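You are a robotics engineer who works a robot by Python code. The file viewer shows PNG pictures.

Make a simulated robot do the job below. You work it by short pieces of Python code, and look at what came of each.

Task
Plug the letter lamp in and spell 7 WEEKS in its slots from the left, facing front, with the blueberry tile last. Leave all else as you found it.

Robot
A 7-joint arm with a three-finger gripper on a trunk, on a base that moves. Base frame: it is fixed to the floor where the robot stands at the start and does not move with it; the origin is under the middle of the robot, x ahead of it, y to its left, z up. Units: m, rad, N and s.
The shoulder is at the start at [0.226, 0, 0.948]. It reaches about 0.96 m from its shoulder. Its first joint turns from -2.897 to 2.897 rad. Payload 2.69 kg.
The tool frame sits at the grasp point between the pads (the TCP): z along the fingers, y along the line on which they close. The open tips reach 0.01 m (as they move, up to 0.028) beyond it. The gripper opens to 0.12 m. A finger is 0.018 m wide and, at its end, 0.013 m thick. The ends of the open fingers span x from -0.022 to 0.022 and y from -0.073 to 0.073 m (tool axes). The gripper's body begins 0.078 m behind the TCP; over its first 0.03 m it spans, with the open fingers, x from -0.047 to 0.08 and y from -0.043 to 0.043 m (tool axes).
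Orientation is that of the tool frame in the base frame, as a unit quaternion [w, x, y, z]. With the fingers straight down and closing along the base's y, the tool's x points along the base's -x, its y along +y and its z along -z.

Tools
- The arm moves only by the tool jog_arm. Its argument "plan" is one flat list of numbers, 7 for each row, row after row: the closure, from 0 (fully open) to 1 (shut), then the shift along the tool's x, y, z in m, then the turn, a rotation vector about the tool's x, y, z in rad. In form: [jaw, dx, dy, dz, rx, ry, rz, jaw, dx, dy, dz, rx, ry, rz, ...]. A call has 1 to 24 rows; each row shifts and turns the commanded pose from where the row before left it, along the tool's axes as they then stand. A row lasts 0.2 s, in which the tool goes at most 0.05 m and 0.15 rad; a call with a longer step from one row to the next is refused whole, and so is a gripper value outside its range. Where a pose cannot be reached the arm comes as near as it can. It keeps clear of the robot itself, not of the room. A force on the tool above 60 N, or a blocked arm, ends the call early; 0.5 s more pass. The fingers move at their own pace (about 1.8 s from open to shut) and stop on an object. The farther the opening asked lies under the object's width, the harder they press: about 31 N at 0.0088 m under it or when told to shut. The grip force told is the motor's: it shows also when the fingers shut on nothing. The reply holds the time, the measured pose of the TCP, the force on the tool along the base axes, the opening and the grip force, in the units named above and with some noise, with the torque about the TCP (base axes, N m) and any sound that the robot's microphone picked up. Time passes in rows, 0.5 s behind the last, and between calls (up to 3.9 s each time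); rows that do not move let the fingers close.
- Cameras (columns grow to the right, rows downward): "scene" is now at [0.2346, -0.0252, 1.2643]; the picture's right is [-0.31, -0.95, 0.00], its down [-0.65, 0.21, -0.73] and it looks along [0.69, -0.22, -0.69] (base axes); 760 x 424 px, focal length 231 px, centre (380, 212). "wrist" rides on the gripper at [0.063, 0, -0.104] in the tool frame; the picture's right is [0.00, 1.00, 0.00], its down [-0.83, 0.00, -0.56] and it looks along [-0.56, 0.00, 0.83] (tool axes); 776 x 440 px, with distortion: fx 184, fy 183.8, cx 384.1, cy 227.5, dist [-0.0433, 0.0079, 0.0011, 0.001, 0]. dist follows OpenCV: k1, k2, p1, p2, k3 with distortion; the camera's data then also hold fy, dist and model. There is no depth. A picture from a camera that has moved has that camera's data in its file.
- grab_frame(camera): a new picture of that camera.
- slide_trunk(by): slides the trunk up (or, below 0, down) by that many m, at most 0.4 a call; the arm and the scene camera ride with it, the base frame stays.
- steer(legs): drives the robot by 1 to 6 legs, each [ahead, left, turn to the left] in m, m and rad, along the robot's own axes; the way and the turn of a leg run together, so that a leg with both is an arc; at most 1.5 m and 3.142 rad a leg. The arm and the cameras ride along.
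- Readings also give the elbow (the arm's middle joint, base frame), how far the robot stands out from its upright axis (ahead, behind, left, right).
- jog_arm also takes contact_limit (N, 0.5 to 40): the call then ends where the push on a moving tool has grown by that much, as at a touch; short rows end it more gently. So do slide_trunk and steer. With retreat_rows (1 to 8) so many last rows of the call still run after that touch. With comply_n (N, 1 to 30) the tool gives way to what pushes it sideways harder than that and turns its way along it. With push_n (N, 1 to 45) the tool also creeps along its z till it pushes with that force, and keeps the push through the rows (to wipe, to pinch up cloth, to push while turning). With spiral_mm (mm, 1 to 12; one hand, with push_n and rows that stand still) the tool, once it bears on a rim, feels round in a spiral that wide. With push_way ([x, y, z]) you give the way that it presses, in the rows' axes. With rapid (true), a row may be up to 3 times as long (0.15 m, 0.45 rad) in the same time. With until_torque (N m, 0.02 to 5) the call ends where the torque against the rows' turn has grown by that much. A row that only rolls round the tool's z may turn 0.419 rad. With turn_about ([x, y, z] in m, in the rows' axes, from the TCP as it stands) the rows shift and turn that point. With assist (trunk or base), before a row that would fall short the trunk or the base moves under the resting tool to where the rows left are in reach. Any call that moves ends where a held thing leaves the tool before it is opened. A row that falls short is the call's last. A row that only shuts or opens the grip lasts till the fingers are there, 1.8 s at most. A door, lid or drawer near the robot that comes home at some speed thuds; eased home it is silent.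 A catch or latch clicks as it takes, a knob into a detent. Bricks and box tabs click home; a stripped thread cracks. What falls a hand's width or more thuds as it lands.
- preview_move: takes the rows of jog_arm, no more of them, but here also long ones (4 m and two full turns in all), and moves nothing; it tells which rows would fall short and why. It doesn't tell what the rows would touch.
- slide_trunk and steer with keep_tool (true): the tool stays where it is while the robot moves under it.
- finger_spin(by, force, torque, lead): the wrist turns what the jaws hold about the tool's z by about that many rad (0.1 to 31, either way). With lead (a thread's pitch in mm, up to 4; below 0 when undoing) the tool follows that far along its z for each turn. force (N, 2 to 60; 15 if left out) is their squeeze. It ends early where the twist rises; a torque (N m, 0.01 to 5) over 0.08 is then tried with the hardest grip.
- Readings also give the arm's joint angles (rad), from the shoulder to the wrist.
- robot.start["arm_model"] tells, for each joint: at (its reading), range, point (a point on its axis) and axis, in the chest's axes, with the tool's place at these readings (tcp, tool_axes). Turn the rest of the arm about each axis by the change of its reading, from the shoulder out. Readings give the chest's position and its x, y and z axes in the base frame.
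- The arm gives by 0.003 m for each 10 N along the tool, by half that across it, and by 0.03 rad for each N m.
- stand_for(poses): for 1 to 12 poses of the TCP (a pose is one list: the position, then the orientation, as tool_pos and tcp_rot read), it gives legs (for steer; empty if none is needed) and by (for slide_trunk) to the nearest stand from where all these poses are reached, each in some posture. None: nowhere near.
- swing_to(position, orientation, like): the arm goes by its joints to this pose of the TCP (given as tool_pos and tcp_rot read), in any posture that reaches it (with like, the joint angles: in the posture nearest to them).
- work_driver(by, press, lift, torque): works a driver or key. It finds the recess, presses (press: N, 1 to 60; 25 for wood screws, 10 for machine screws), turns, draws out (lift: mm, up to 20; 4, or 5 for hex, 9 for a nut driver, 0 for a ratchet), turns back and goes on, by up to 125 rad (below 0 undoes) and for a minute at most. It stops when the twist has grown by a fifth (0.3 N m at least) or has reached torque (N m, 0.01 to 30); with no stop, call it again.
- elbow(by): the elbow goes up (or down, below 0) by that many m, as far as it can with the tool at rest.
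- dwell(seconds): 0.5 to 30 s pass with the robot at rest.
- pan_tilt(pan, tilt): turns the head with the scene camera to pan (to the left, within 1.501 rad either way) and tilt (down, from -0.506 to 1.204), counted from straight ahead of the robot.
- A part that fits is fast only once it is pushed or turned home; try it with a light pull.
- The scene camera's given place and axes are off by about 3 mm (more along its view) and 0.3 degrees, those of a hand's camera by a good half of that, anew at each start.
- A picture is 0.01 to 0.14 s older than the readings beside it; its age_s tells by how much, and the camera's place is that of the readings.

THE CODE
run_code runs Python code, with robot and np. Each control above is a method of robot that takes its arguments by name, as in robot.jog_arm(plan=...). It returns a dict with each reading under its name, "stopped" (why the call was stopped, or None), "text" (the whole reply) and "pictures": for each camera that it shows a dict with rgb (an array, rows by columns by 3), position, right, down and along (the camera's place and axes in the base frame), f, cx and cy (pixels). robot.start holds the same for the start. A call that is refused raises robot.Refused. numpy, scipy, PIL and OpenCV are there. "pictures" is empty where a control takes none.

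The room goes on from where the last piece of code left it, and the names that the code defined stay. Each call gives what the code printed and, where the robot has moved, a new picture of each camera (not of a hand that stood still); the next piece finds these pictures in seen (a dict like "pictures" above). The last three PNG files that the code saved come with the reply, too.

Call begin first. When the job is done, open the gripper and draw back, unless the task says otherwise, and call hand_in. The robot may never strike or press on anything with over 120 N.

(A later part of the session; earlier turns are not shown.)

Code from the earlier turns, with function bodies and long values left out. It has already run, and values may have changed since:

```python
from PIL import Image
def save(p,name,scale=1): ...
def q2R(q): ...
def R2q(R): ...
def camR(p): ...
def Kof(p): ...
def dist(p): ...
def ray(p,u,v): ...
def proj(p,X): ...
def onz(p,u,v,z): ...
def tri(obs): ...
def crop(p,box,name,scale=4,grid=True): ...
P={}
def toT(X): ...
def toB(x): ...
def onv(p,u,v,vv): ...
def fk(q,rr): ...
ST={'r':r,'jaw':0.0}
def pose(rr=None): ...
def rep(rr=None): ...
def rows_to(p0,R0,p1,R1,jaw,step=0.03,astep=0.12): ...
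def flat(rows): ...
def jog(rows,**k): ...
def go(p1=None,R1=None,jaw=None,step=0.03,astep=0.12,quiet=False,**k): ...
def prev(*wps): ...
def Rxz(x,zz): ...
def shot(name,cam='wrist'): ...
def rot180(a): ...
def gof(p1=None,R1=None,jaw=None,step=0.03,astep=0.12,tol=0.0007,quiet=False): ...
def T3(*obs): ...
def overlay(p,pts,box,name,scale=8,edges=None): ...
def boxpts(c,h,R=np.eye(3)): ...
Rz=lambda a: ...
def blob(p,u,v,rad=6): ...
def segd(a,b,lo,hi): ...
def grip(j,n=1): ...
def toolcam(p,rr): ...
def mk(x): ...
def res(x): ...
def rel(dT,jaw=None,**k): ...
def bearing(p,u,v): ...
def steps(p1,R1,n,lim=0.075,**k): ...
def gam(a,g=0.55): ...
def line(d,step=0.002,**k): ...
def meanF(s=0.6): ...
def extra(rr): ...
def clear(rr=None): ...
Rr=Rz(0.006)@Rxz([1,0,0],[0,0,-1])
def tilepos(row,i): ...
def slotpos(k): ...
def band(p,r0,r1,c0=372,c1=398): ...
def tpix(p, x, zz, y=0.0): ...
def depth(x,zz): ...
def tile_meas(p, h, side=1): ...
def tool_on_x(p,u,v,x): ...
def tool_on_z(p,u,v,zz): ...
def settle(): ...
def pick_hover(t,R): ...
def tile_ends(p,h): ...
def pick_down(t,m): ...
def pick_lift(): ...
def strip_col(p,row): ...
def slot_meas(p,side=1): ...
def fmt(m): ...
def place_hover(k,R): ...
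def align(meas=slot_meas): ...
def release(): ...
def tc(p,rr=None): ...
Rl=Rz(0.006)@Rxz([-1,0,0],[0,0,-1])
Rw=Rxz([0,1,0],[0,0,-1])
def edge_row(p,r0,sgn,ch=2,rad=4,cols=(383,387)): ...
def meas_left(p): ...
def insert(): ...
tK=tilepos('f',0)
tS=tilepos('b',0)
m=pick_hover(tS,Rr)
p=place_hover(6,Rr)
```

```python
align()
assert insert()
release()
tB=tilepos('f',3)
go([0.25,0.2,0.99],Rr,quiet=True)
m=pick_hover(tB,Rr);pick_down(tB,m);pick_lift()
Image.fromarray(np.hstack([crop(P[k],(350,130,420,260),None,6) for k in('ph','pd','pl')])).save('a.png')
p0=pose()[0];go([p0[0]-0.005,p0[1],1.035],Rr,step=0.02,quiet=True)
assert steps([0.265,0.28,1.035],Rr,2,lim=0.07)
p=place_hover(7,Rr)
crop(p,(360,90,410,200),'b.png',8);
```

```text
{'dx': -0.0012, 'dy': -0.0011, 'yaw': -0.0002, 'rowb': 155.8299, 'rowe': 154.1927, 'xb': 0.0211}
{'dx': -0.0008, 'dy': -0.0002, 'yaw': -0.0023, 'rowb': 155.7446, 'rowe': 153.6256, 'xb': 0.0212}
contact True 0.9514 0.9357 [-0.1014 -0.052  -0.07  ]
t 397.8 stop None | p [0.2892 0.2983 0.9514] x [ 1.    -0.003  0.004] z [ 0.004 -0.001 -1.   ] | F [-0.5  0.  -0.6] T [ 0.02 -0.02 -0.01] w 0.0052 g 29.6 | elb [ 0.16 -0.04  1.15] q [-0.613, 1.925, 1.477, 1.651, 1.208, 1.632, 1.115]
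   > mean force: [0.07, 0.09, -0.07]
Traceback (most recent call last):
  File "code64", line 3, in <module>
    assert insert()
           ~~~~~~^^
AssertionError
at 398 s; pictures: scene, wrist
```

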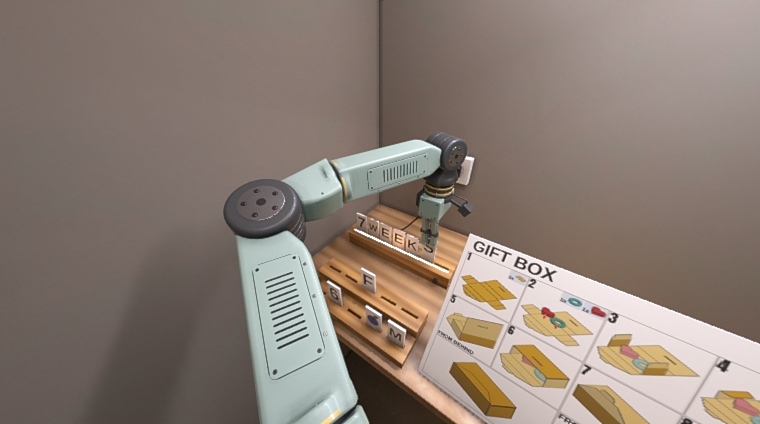

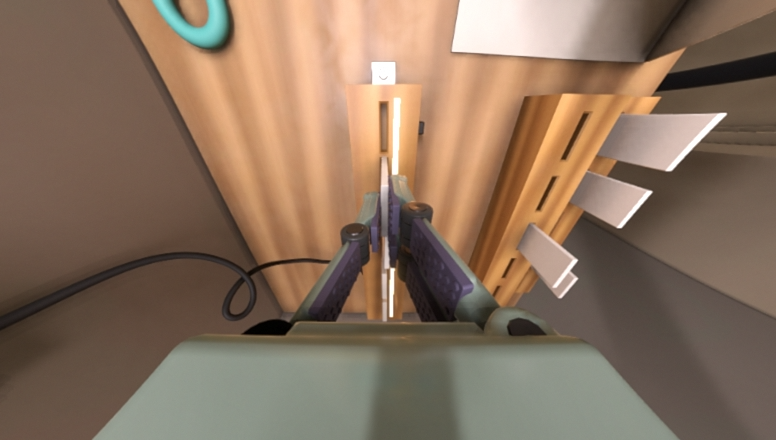

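```python
p=shot('tmp');print(fmt(slot_meas(p)),edge_row(p,153,1,0));crop(p,(365,125,405,195),'a.png',12);
```

```text
{'dx': -0.0001, 'dy': -0.0006, 'yaw': -0.003, 'rowb': 155.3503, 'rowe': 154.5, 'xb': 0.0216} 151.58552537973364
at 398 s; pictures: a.png
```

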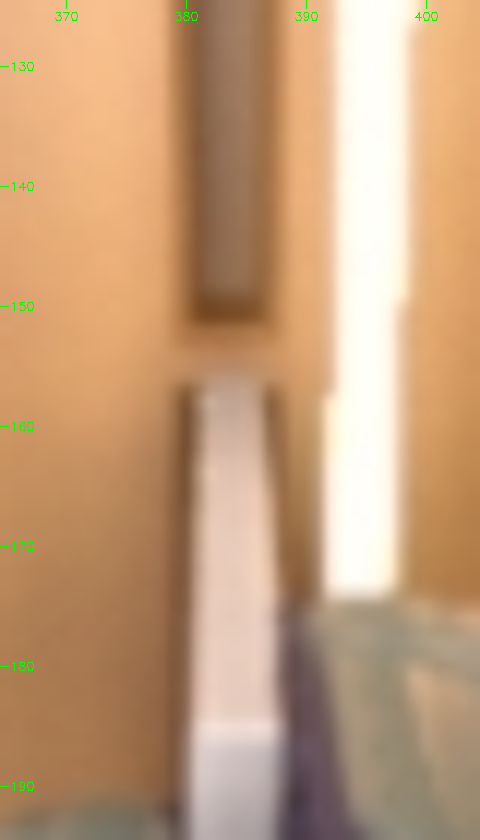

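```python
line([0,0,0.003],0.003)
jog([[1.0,-0.0021,-0.0003,0,0,0,0]]);settle();rep()
p=shot('tmp');print(fmt(slot_meas(p)));crop(p,(365,125,405,195),'a.png',12);
```

```text
t 399.4 stop None | p [0.2863 0.2984 0.9554] x [ 1.    -0.003  0.004] z [ 0.004 -0.001 -1.   ] | F [-0.1  0.7 -0.3] T [ 0.01 -0.02 -0.02] w 0.0052 g 29.9 | elb [ 0.16 -0.04  1.15] q [-0.614, 1.927, 1.473, 1.642, 1.206, 1.637, 1.124]
   > mean force: [-0.05, 0.08, -0.2]
{'dx': 0.0004, 'dy': -0.0002, 'yaw': -0.0053, 'rowb': 155.6757, 'rowe': 153.3395, 'xb': 0.0212}
at 399 s; pictures: scene, wrist, a.png
```

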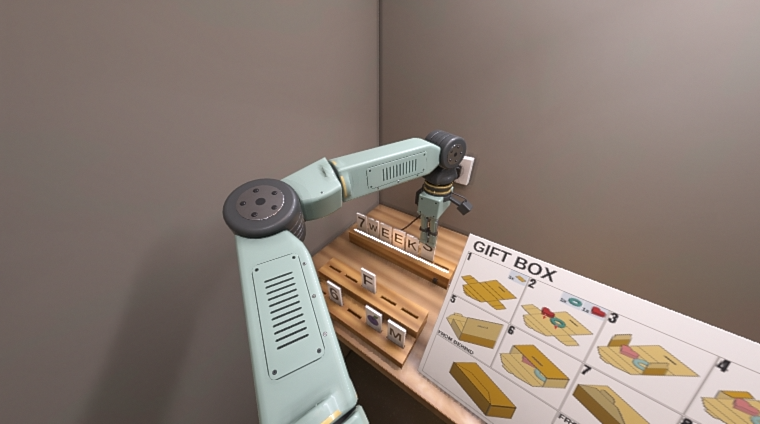

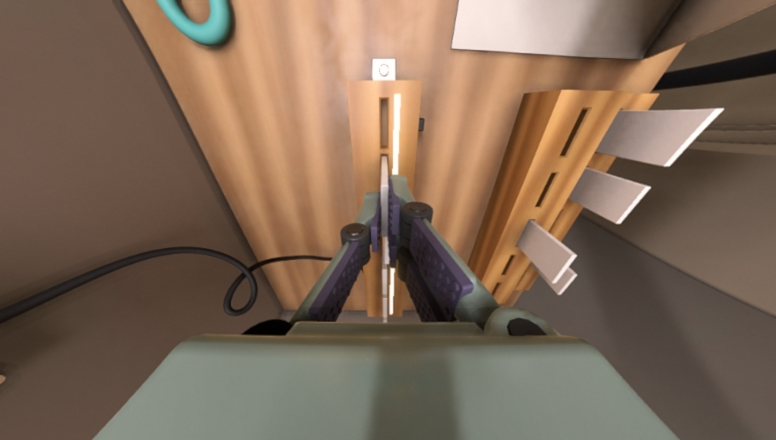

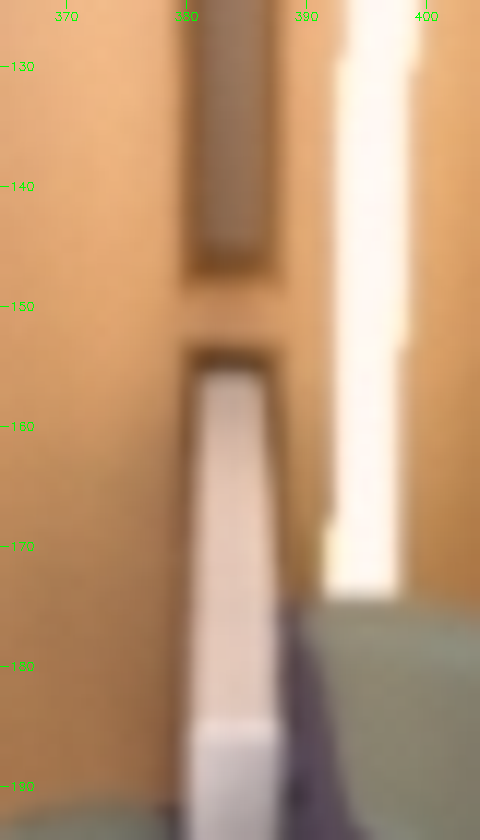

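```python
assert insert()
release()
crop(shot('sd7','scene'),(335,185,465,295),'c.png',7);
tB=tilepos('f',3)
go([0.25,0.24,0.99],Rr,quiet=True)
m=pick_hover(tB,Rr);pick_down(tB,m);pick_lift()
Image.fromarray(np.hstack([crop(P[k],(350,130,420,260),None,6) for k in('ph','pd','pl')])).save('a.png')
p0=pose()[0];go([p0[0]-0.005,p0[1],1.035],Rr,step=0.02,quiet=True)
assert steps([0.265,0.28,1.035],Rr,2,lim=0.07)
p=place_hover(7,Rr)
crop(p,(360,110,410,200),'b.png',10);
```

```text
contact True 0.9359 0.9357 [ 0.0381 -0.0839  0.57  ]
[0.2862 0.2985 0.9358] [-0.0628  0.0072  2.24  ] []
[0.2863 0.2984 0.9358] [0.6252 0.0398 4.68  ] []
[0.2865 0.2986 0.9357] [-1.4815 -1.2626  8.87  ] []
t 411.2 stop None | p [0.2863 0.2965 0.9841] x [ 1.    -0.003 -0.   ] z [-0.    -0.002 -1.   ] | F [ 0.2 -0.4 -0.2] T [-0.02  0.02  0.01] w 0.024 g 0.1 | elb [ 0.17 -0.04  1.17] q [-0.611, 1.96, 1.438, 1.607, 1.175, 1.681, 1.136]
   > joints allow a turn about the tool's z of: [1.92, -4.189]
t 414.8 stop None | p [0.2751 0.0571 0.9887] x [1.    0.006 0.002] z [ 0.002 -0.002 -1.   ] | F [ 1.1  0.2 -0.5] T [ 0.   -0.01  0.01] w 0.0266 g 0.0 | elb [ 0.14 -0.27  1.15] q [-1.302, 1.894, 1.079, 2.269, 1.002, 1.714, 1.082]
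   > joints allow a turn about the tool's z of: [2.094, -0.524]
{'tiles': 0.269, 'board': 0.141, 'wall': 0.17}
hover [0.275  0.0599 0.953 ] [0.0012 0.005  0.0012 0.0048]
ends [ 0.0206 -0.0193]
down [0.2754 0.0564 0.9123] [-0.0011  0.0049 -0.0013  0.0048]
down [0.2747 0.0575 0.9117] [0.0002 0.005  0.0001 0.0046]
ends [ 0.02   -0.0198]
closed [ 0.334  -0.5857 -0.24  ] 0.0053
t 426.2 stop None | p [0.275  0.0596 0.9411] x [ 1.     0.008 -0.005] z [-0.005 -0.005 -1.   ] | F [-0.3 -0.6 -0.8] T [ 0.01 -0.04  0.01] w 0.0053 g 29.4 | elb [ 0.13 -0.27  1.14] q [-1.302, 1.852, 1.185, 2.344, 1.103, 1.642, 1.061]
   > joints allow a turn about the tool's z of: [2.094, -0.698]
[0.2368 0.0111 0.03  ]
t 430.8 stop None | p [0.2651 0.2779 1.0345] x [1.    0.008 0.   ] z [ 0.     0.002 -1.   ] | F [ 0.5 -0.3  0.3] T [ 0.05 -0.02  0.01] w 0.0053 g 29.7 | elb [ 0.17 -0.06  1.18] q [-0.665, 1.988, 1.339, 1.564, 1.143, 1.782, 1.176]
   > joints allow a turn about the tool's z of: [1.745, -4.189]
{'tiles': 0.235, 'board': 0.174, 'wall': 0.196}
t 433.0 stop None | p [0.3337 0.2978 1.0329] x [1.    0.002 0.008] z [ 0.008 -0.002 -1.   ] | F [-0.2  0.3 -0.9] T [ 0.    0.   -0.01] w 0.0053 g 29.3 | elb [ 0.19 -0.02  1.18] q [-0.534, 2.009, 1.358, 1.573, 1.115, 1.763, 1.047]
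   > joints allow a turn about the tool's z of: [1.92, -4.014]
{'tiles': 0.225, 'board': 0.143, 'wall': 0.218}
t 438.2 stop None | p [0.335  0.2988 0.9594] x [1.    0.012 0.002] z [ 0.002 -0.002 -1.   ] | F [-0.4  0.3 -0.6] T [0.01 0.   0.03] w 0.0053 g 29.3 | elb [ 0.17 -0.02  1.16] q [-0.552, 1.922, 1.44, 1.689, 1.201, 1.655, 0.993]
   > mean force: [0.01, -0.05, -0.02]
at 438 s; pictures: scene, wrist, c.png, a.png, b.png
```

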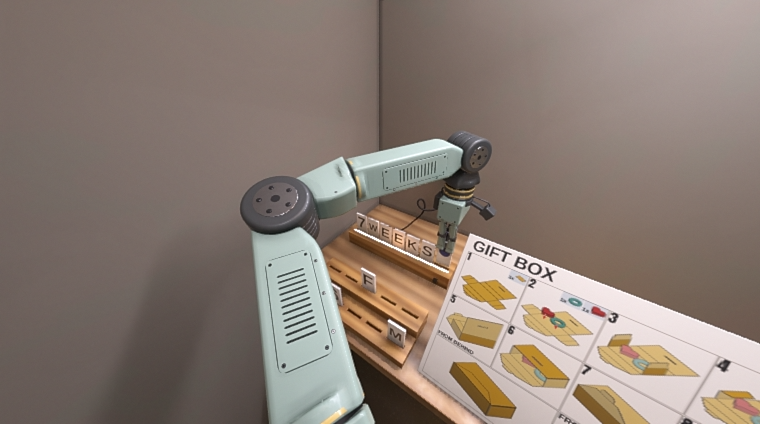

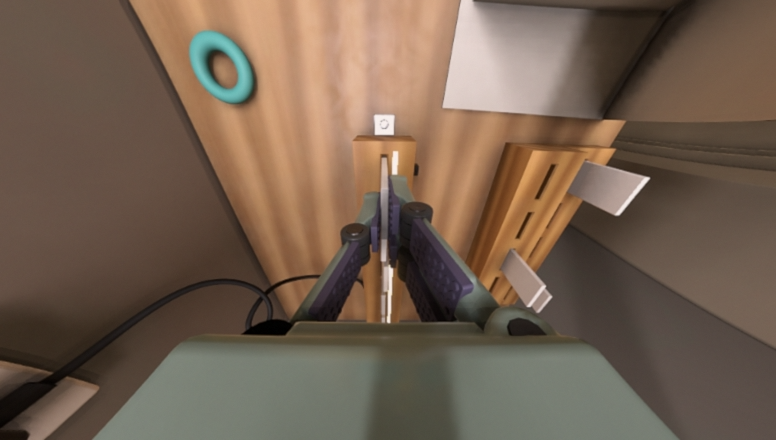

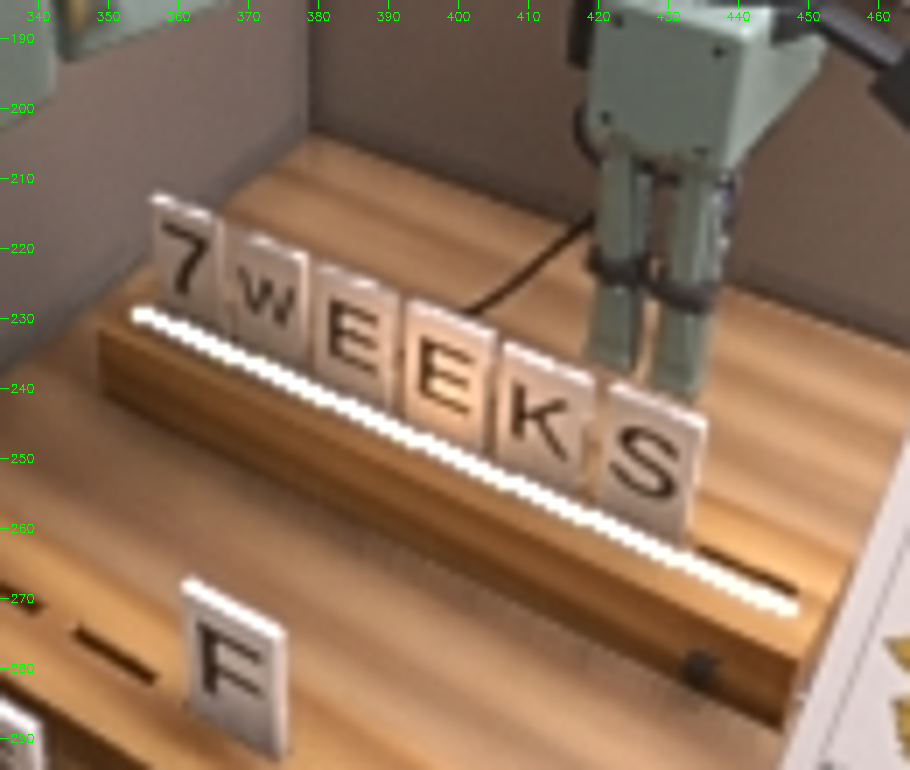

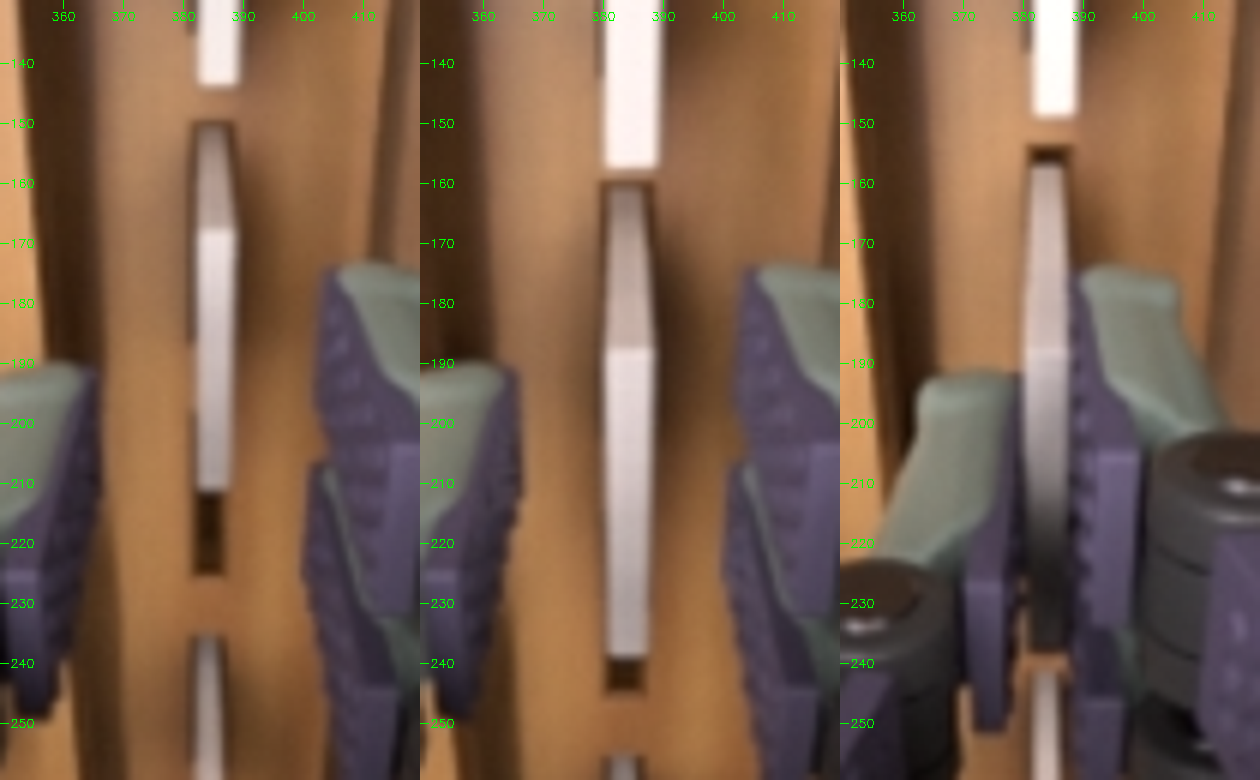

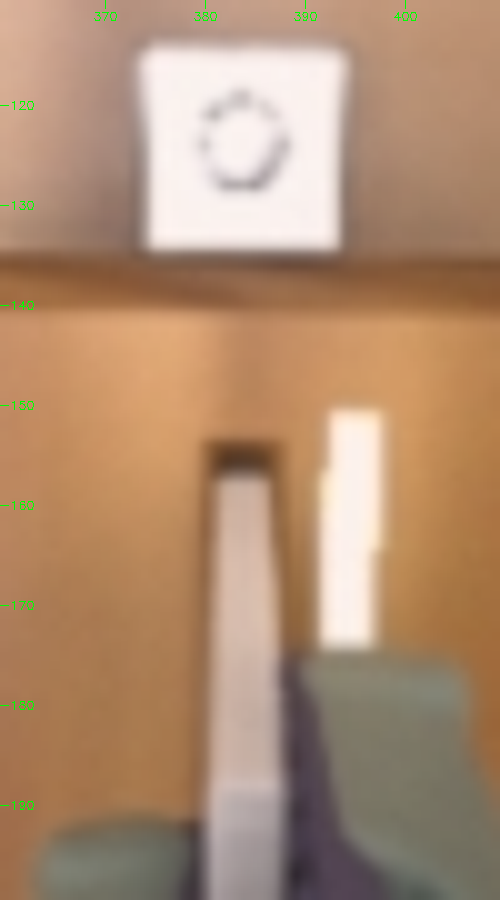

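```python
print(tool_on_z(p,384,153.6,pose()[0][2]-0.8655)[0]-tool_on_z(p,384,156.7,ST['h']+0.08)[0]-0.0008)
ok=insert()
if ok: release()
else: crop(shot('tmp'),(365,125,405,195),'a.png',12)
crop(shot('sd7','scene'),(335,185,475,295),'c.png',7);
```

```text
8.793644766686543e-06
contact True 0.9338 0.9341999999999999 [ 0.5059 -0.3349  0.42  ]
[0.3349 0.2983 0.9337] [ 0.0092 -0.1698  2.62  ] []
[0.3351 0.2982 0.9336] [ 0.2949 -0.1484  6.54  ] []
t 450.0 stop None | p [0.3336 0.2978 0.9827] x [1.    0.012 0.001] z [ 0.001 -0.004 -1.   ] | F [ 0.4  0.  -0.3] T [-0.   -0.01  0.02] w 0.024 g 0.0 | elb [ 0.17 -0.02  1.17] q [-0.552, 1.948, 1.41, 1.656, 1.176, 1.689, 1.011]
   > joints allow a turn about the tool's z of: [1.92, -4.014]
at 450 s; pictures: scene, wrist, c.png
```

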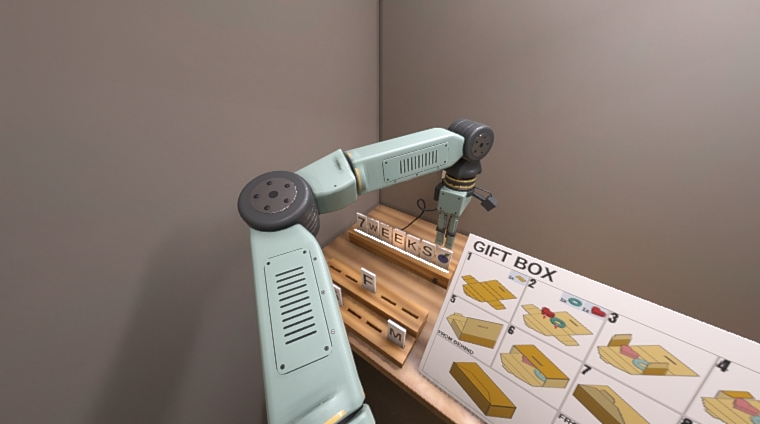

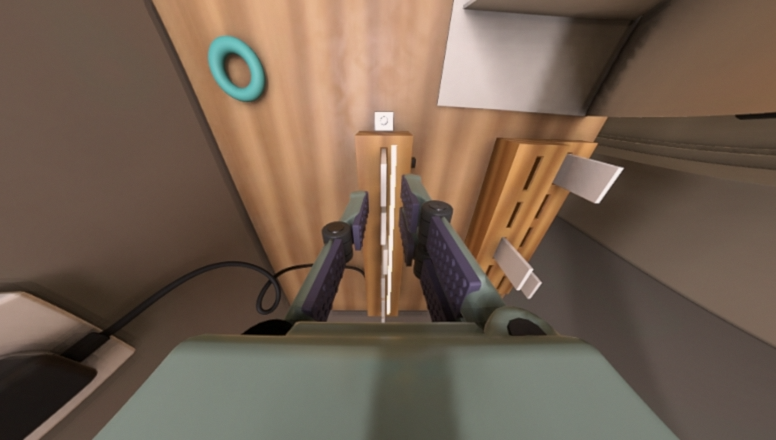

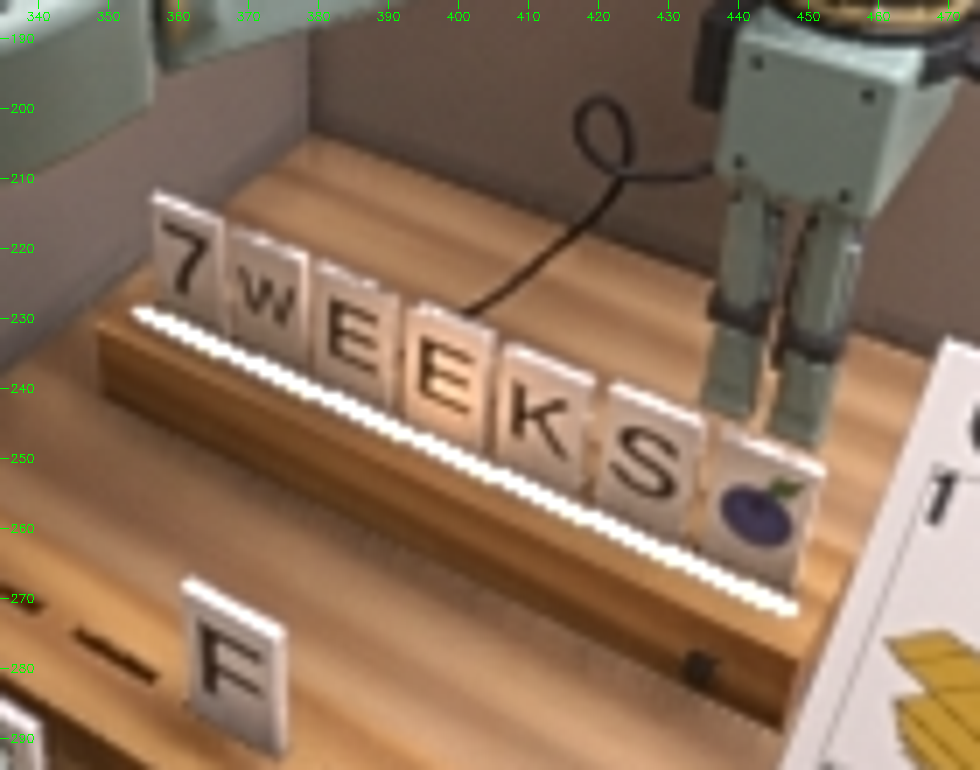

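```python
go([0.26,0.285,1.06],Rr,quiet=True)
assert steps([0.25,0.12,1.06],Rr,1)
grip(0.0)
Rf2=Rxz([0.12,-1,0],[0,0,-1])
assert steps([0.24,0.10,1.04],Rf2,2)
settle();p=shot('fin')
Image.fromarray(crop(p,(280,40,560,335),None,4,False)[::-1,::-1]).save('a.png')
crop(shot('sfin','scene'),(300,140,490,380),'b.png',5);
```

```text
t 452.9 stop None | p [0.2535 0.1169 1.0597] x [ 1.     0.01  -0.005] z [-0.005  0.003 -1.   ] | F [ 1.4 -0.3  0.1] T [-0.03 -0.01 -0.03] w 0.024 g 0.1 | elb [ 0.14 -0.2   1.17] q [-1.107, 1.953, 1.052, 1.967, 1.004, 1.857, 1.124]
   > joints allow a turn about the tool's z of: [1.92, -0.698]
{'tiles': 0.266, 'board': 0.155, 'wall': 0.17}
t 458.1 stop None | p [0.2384 0.0991 1.0385] x [ 0.12  -0.993  0.002] z [ 0.006 -0.001 -1.   ] | F [ 0.2 -0.3 -0.6] T [ 0.01 -0.    0.04] w 0.12 g 0.1 | elb [ 0.13 -0.22  1.14] q [-1.143, 1.845, 1.037, 2.026, 1.059, 1.895, 2.587]
   > joints allow a turn about the tool's z of: [0.349, -1.047]
{'tiles': 0.265, 'board': 0.171, 'wall': 0.156}
at 459 s; pictures: scene, wrist, a.png, b.png
```

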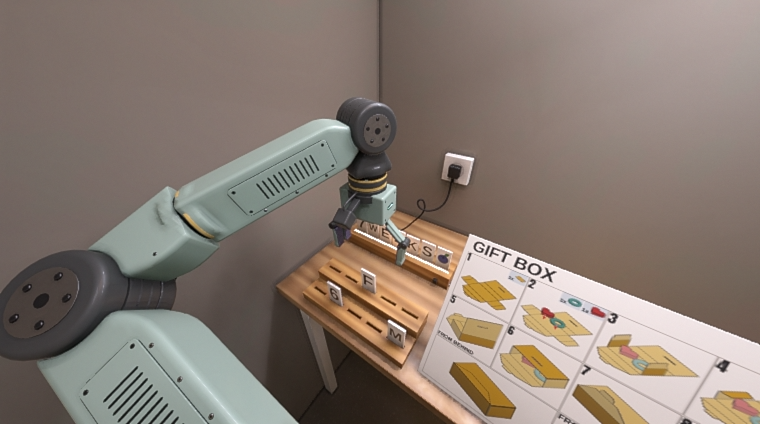

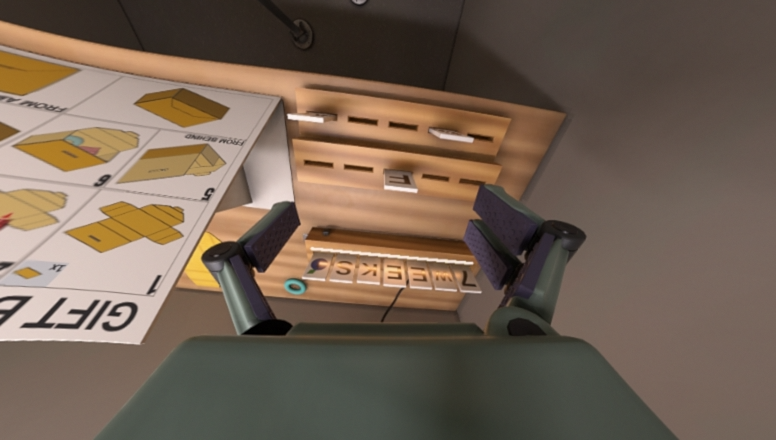

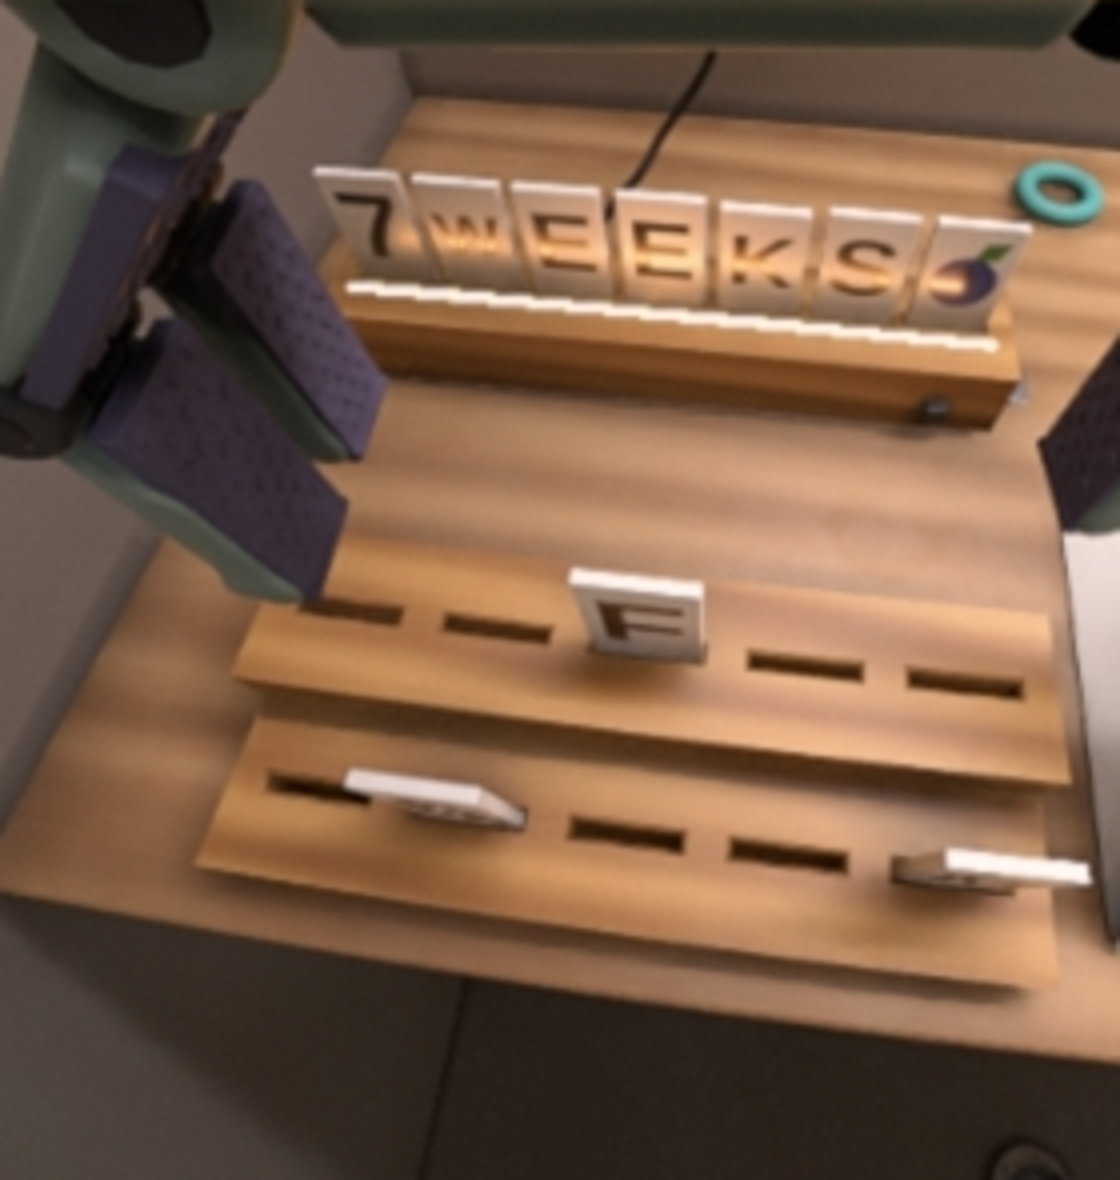

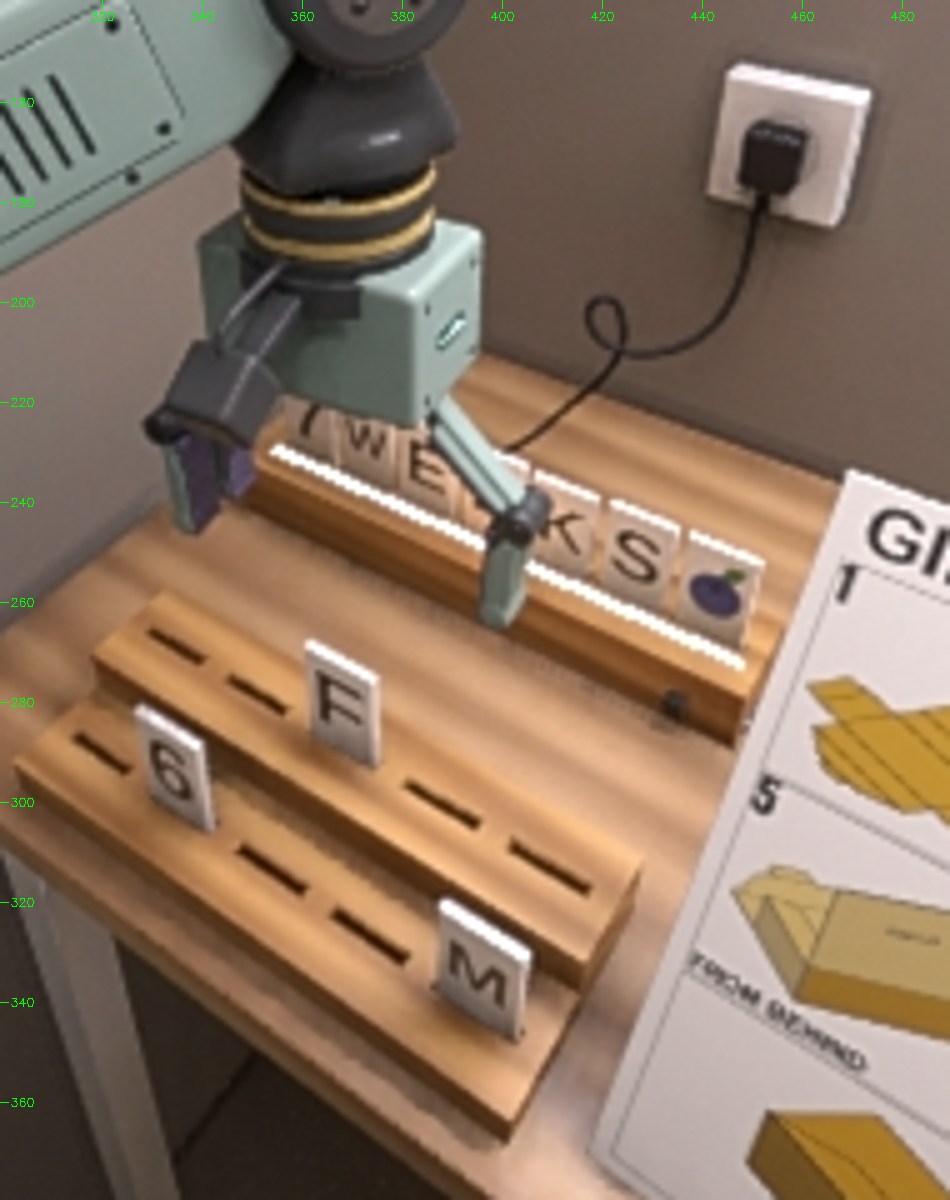

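```python
steps([0.22,0.09,1.12],Rf2,1);ST['r']=robot.dwell(seconds=2);rep()
crop(shot('sfin','scene'),(300,140,490,380),'b.png',4);
```

```text
t 459.7 stop None | p [0.221  0.0929 1.1201] x [ 0.115 -0.993  0.004] z [ 0.001 -0.004 -1.   ] | F [-0.1 -0.4  0.5] T [0.04 0.01 0.01] w 0.12 g 0.1 | elb [ 0.14 -0.21  1.19] q [-1.138, 1.969, 0.948, 1.826, 0.97, 2.011, 2.681]
   > joints allow a turn about the tool's z of: [0.175, -0.524]
{'tiles': 0.268, 'board': 0.199, 'wall': 0.174}
t 461.7 stop None | p [0.221  0.0929 1.1198] x [ 0.115 -0.993  0.004] z [ 0.001 -0.004 -1.   ] | F [-0.3 -0.1  1.5] T [-0.01  0.02 -0.01] w 0.12 g 0.0 | elb [ 0.14 -0.21  1.19] q [-1.138, 1.969, 0.948, 1.827, 0.972, 2.011, 2.681]
   > mean force: [0.03, 0.02, 0.04]
at 462 s; pictures: scene, wrist, b.png
```

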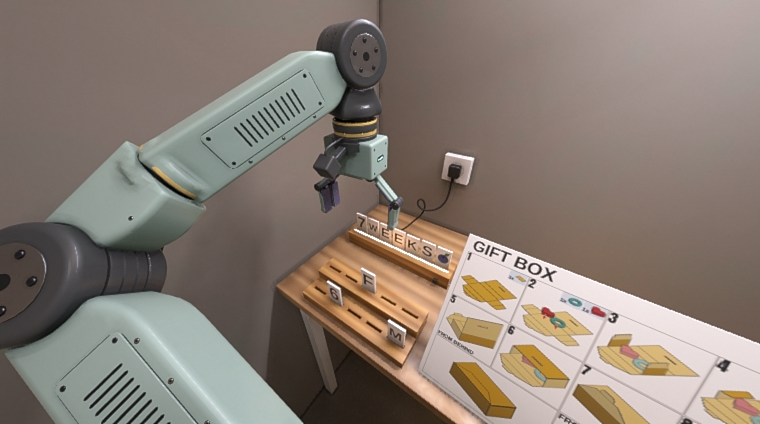

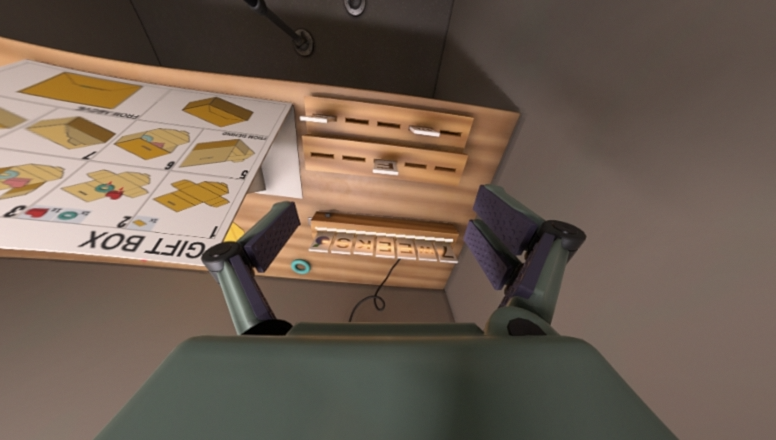

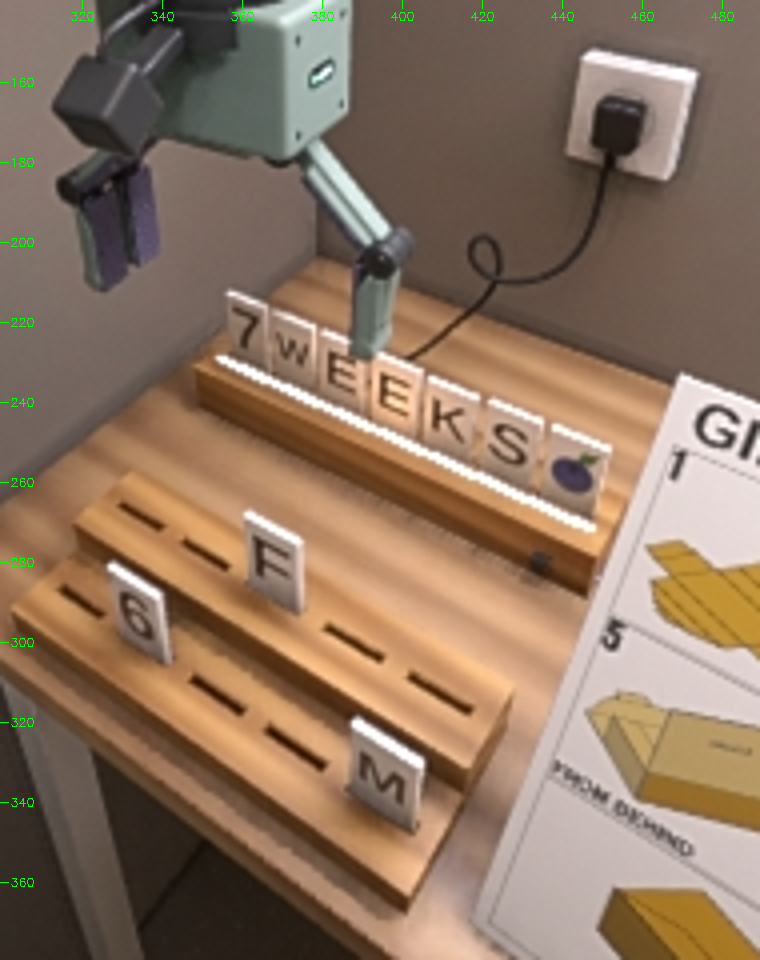

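Request:
hand_in()

```text
Handed in.
```

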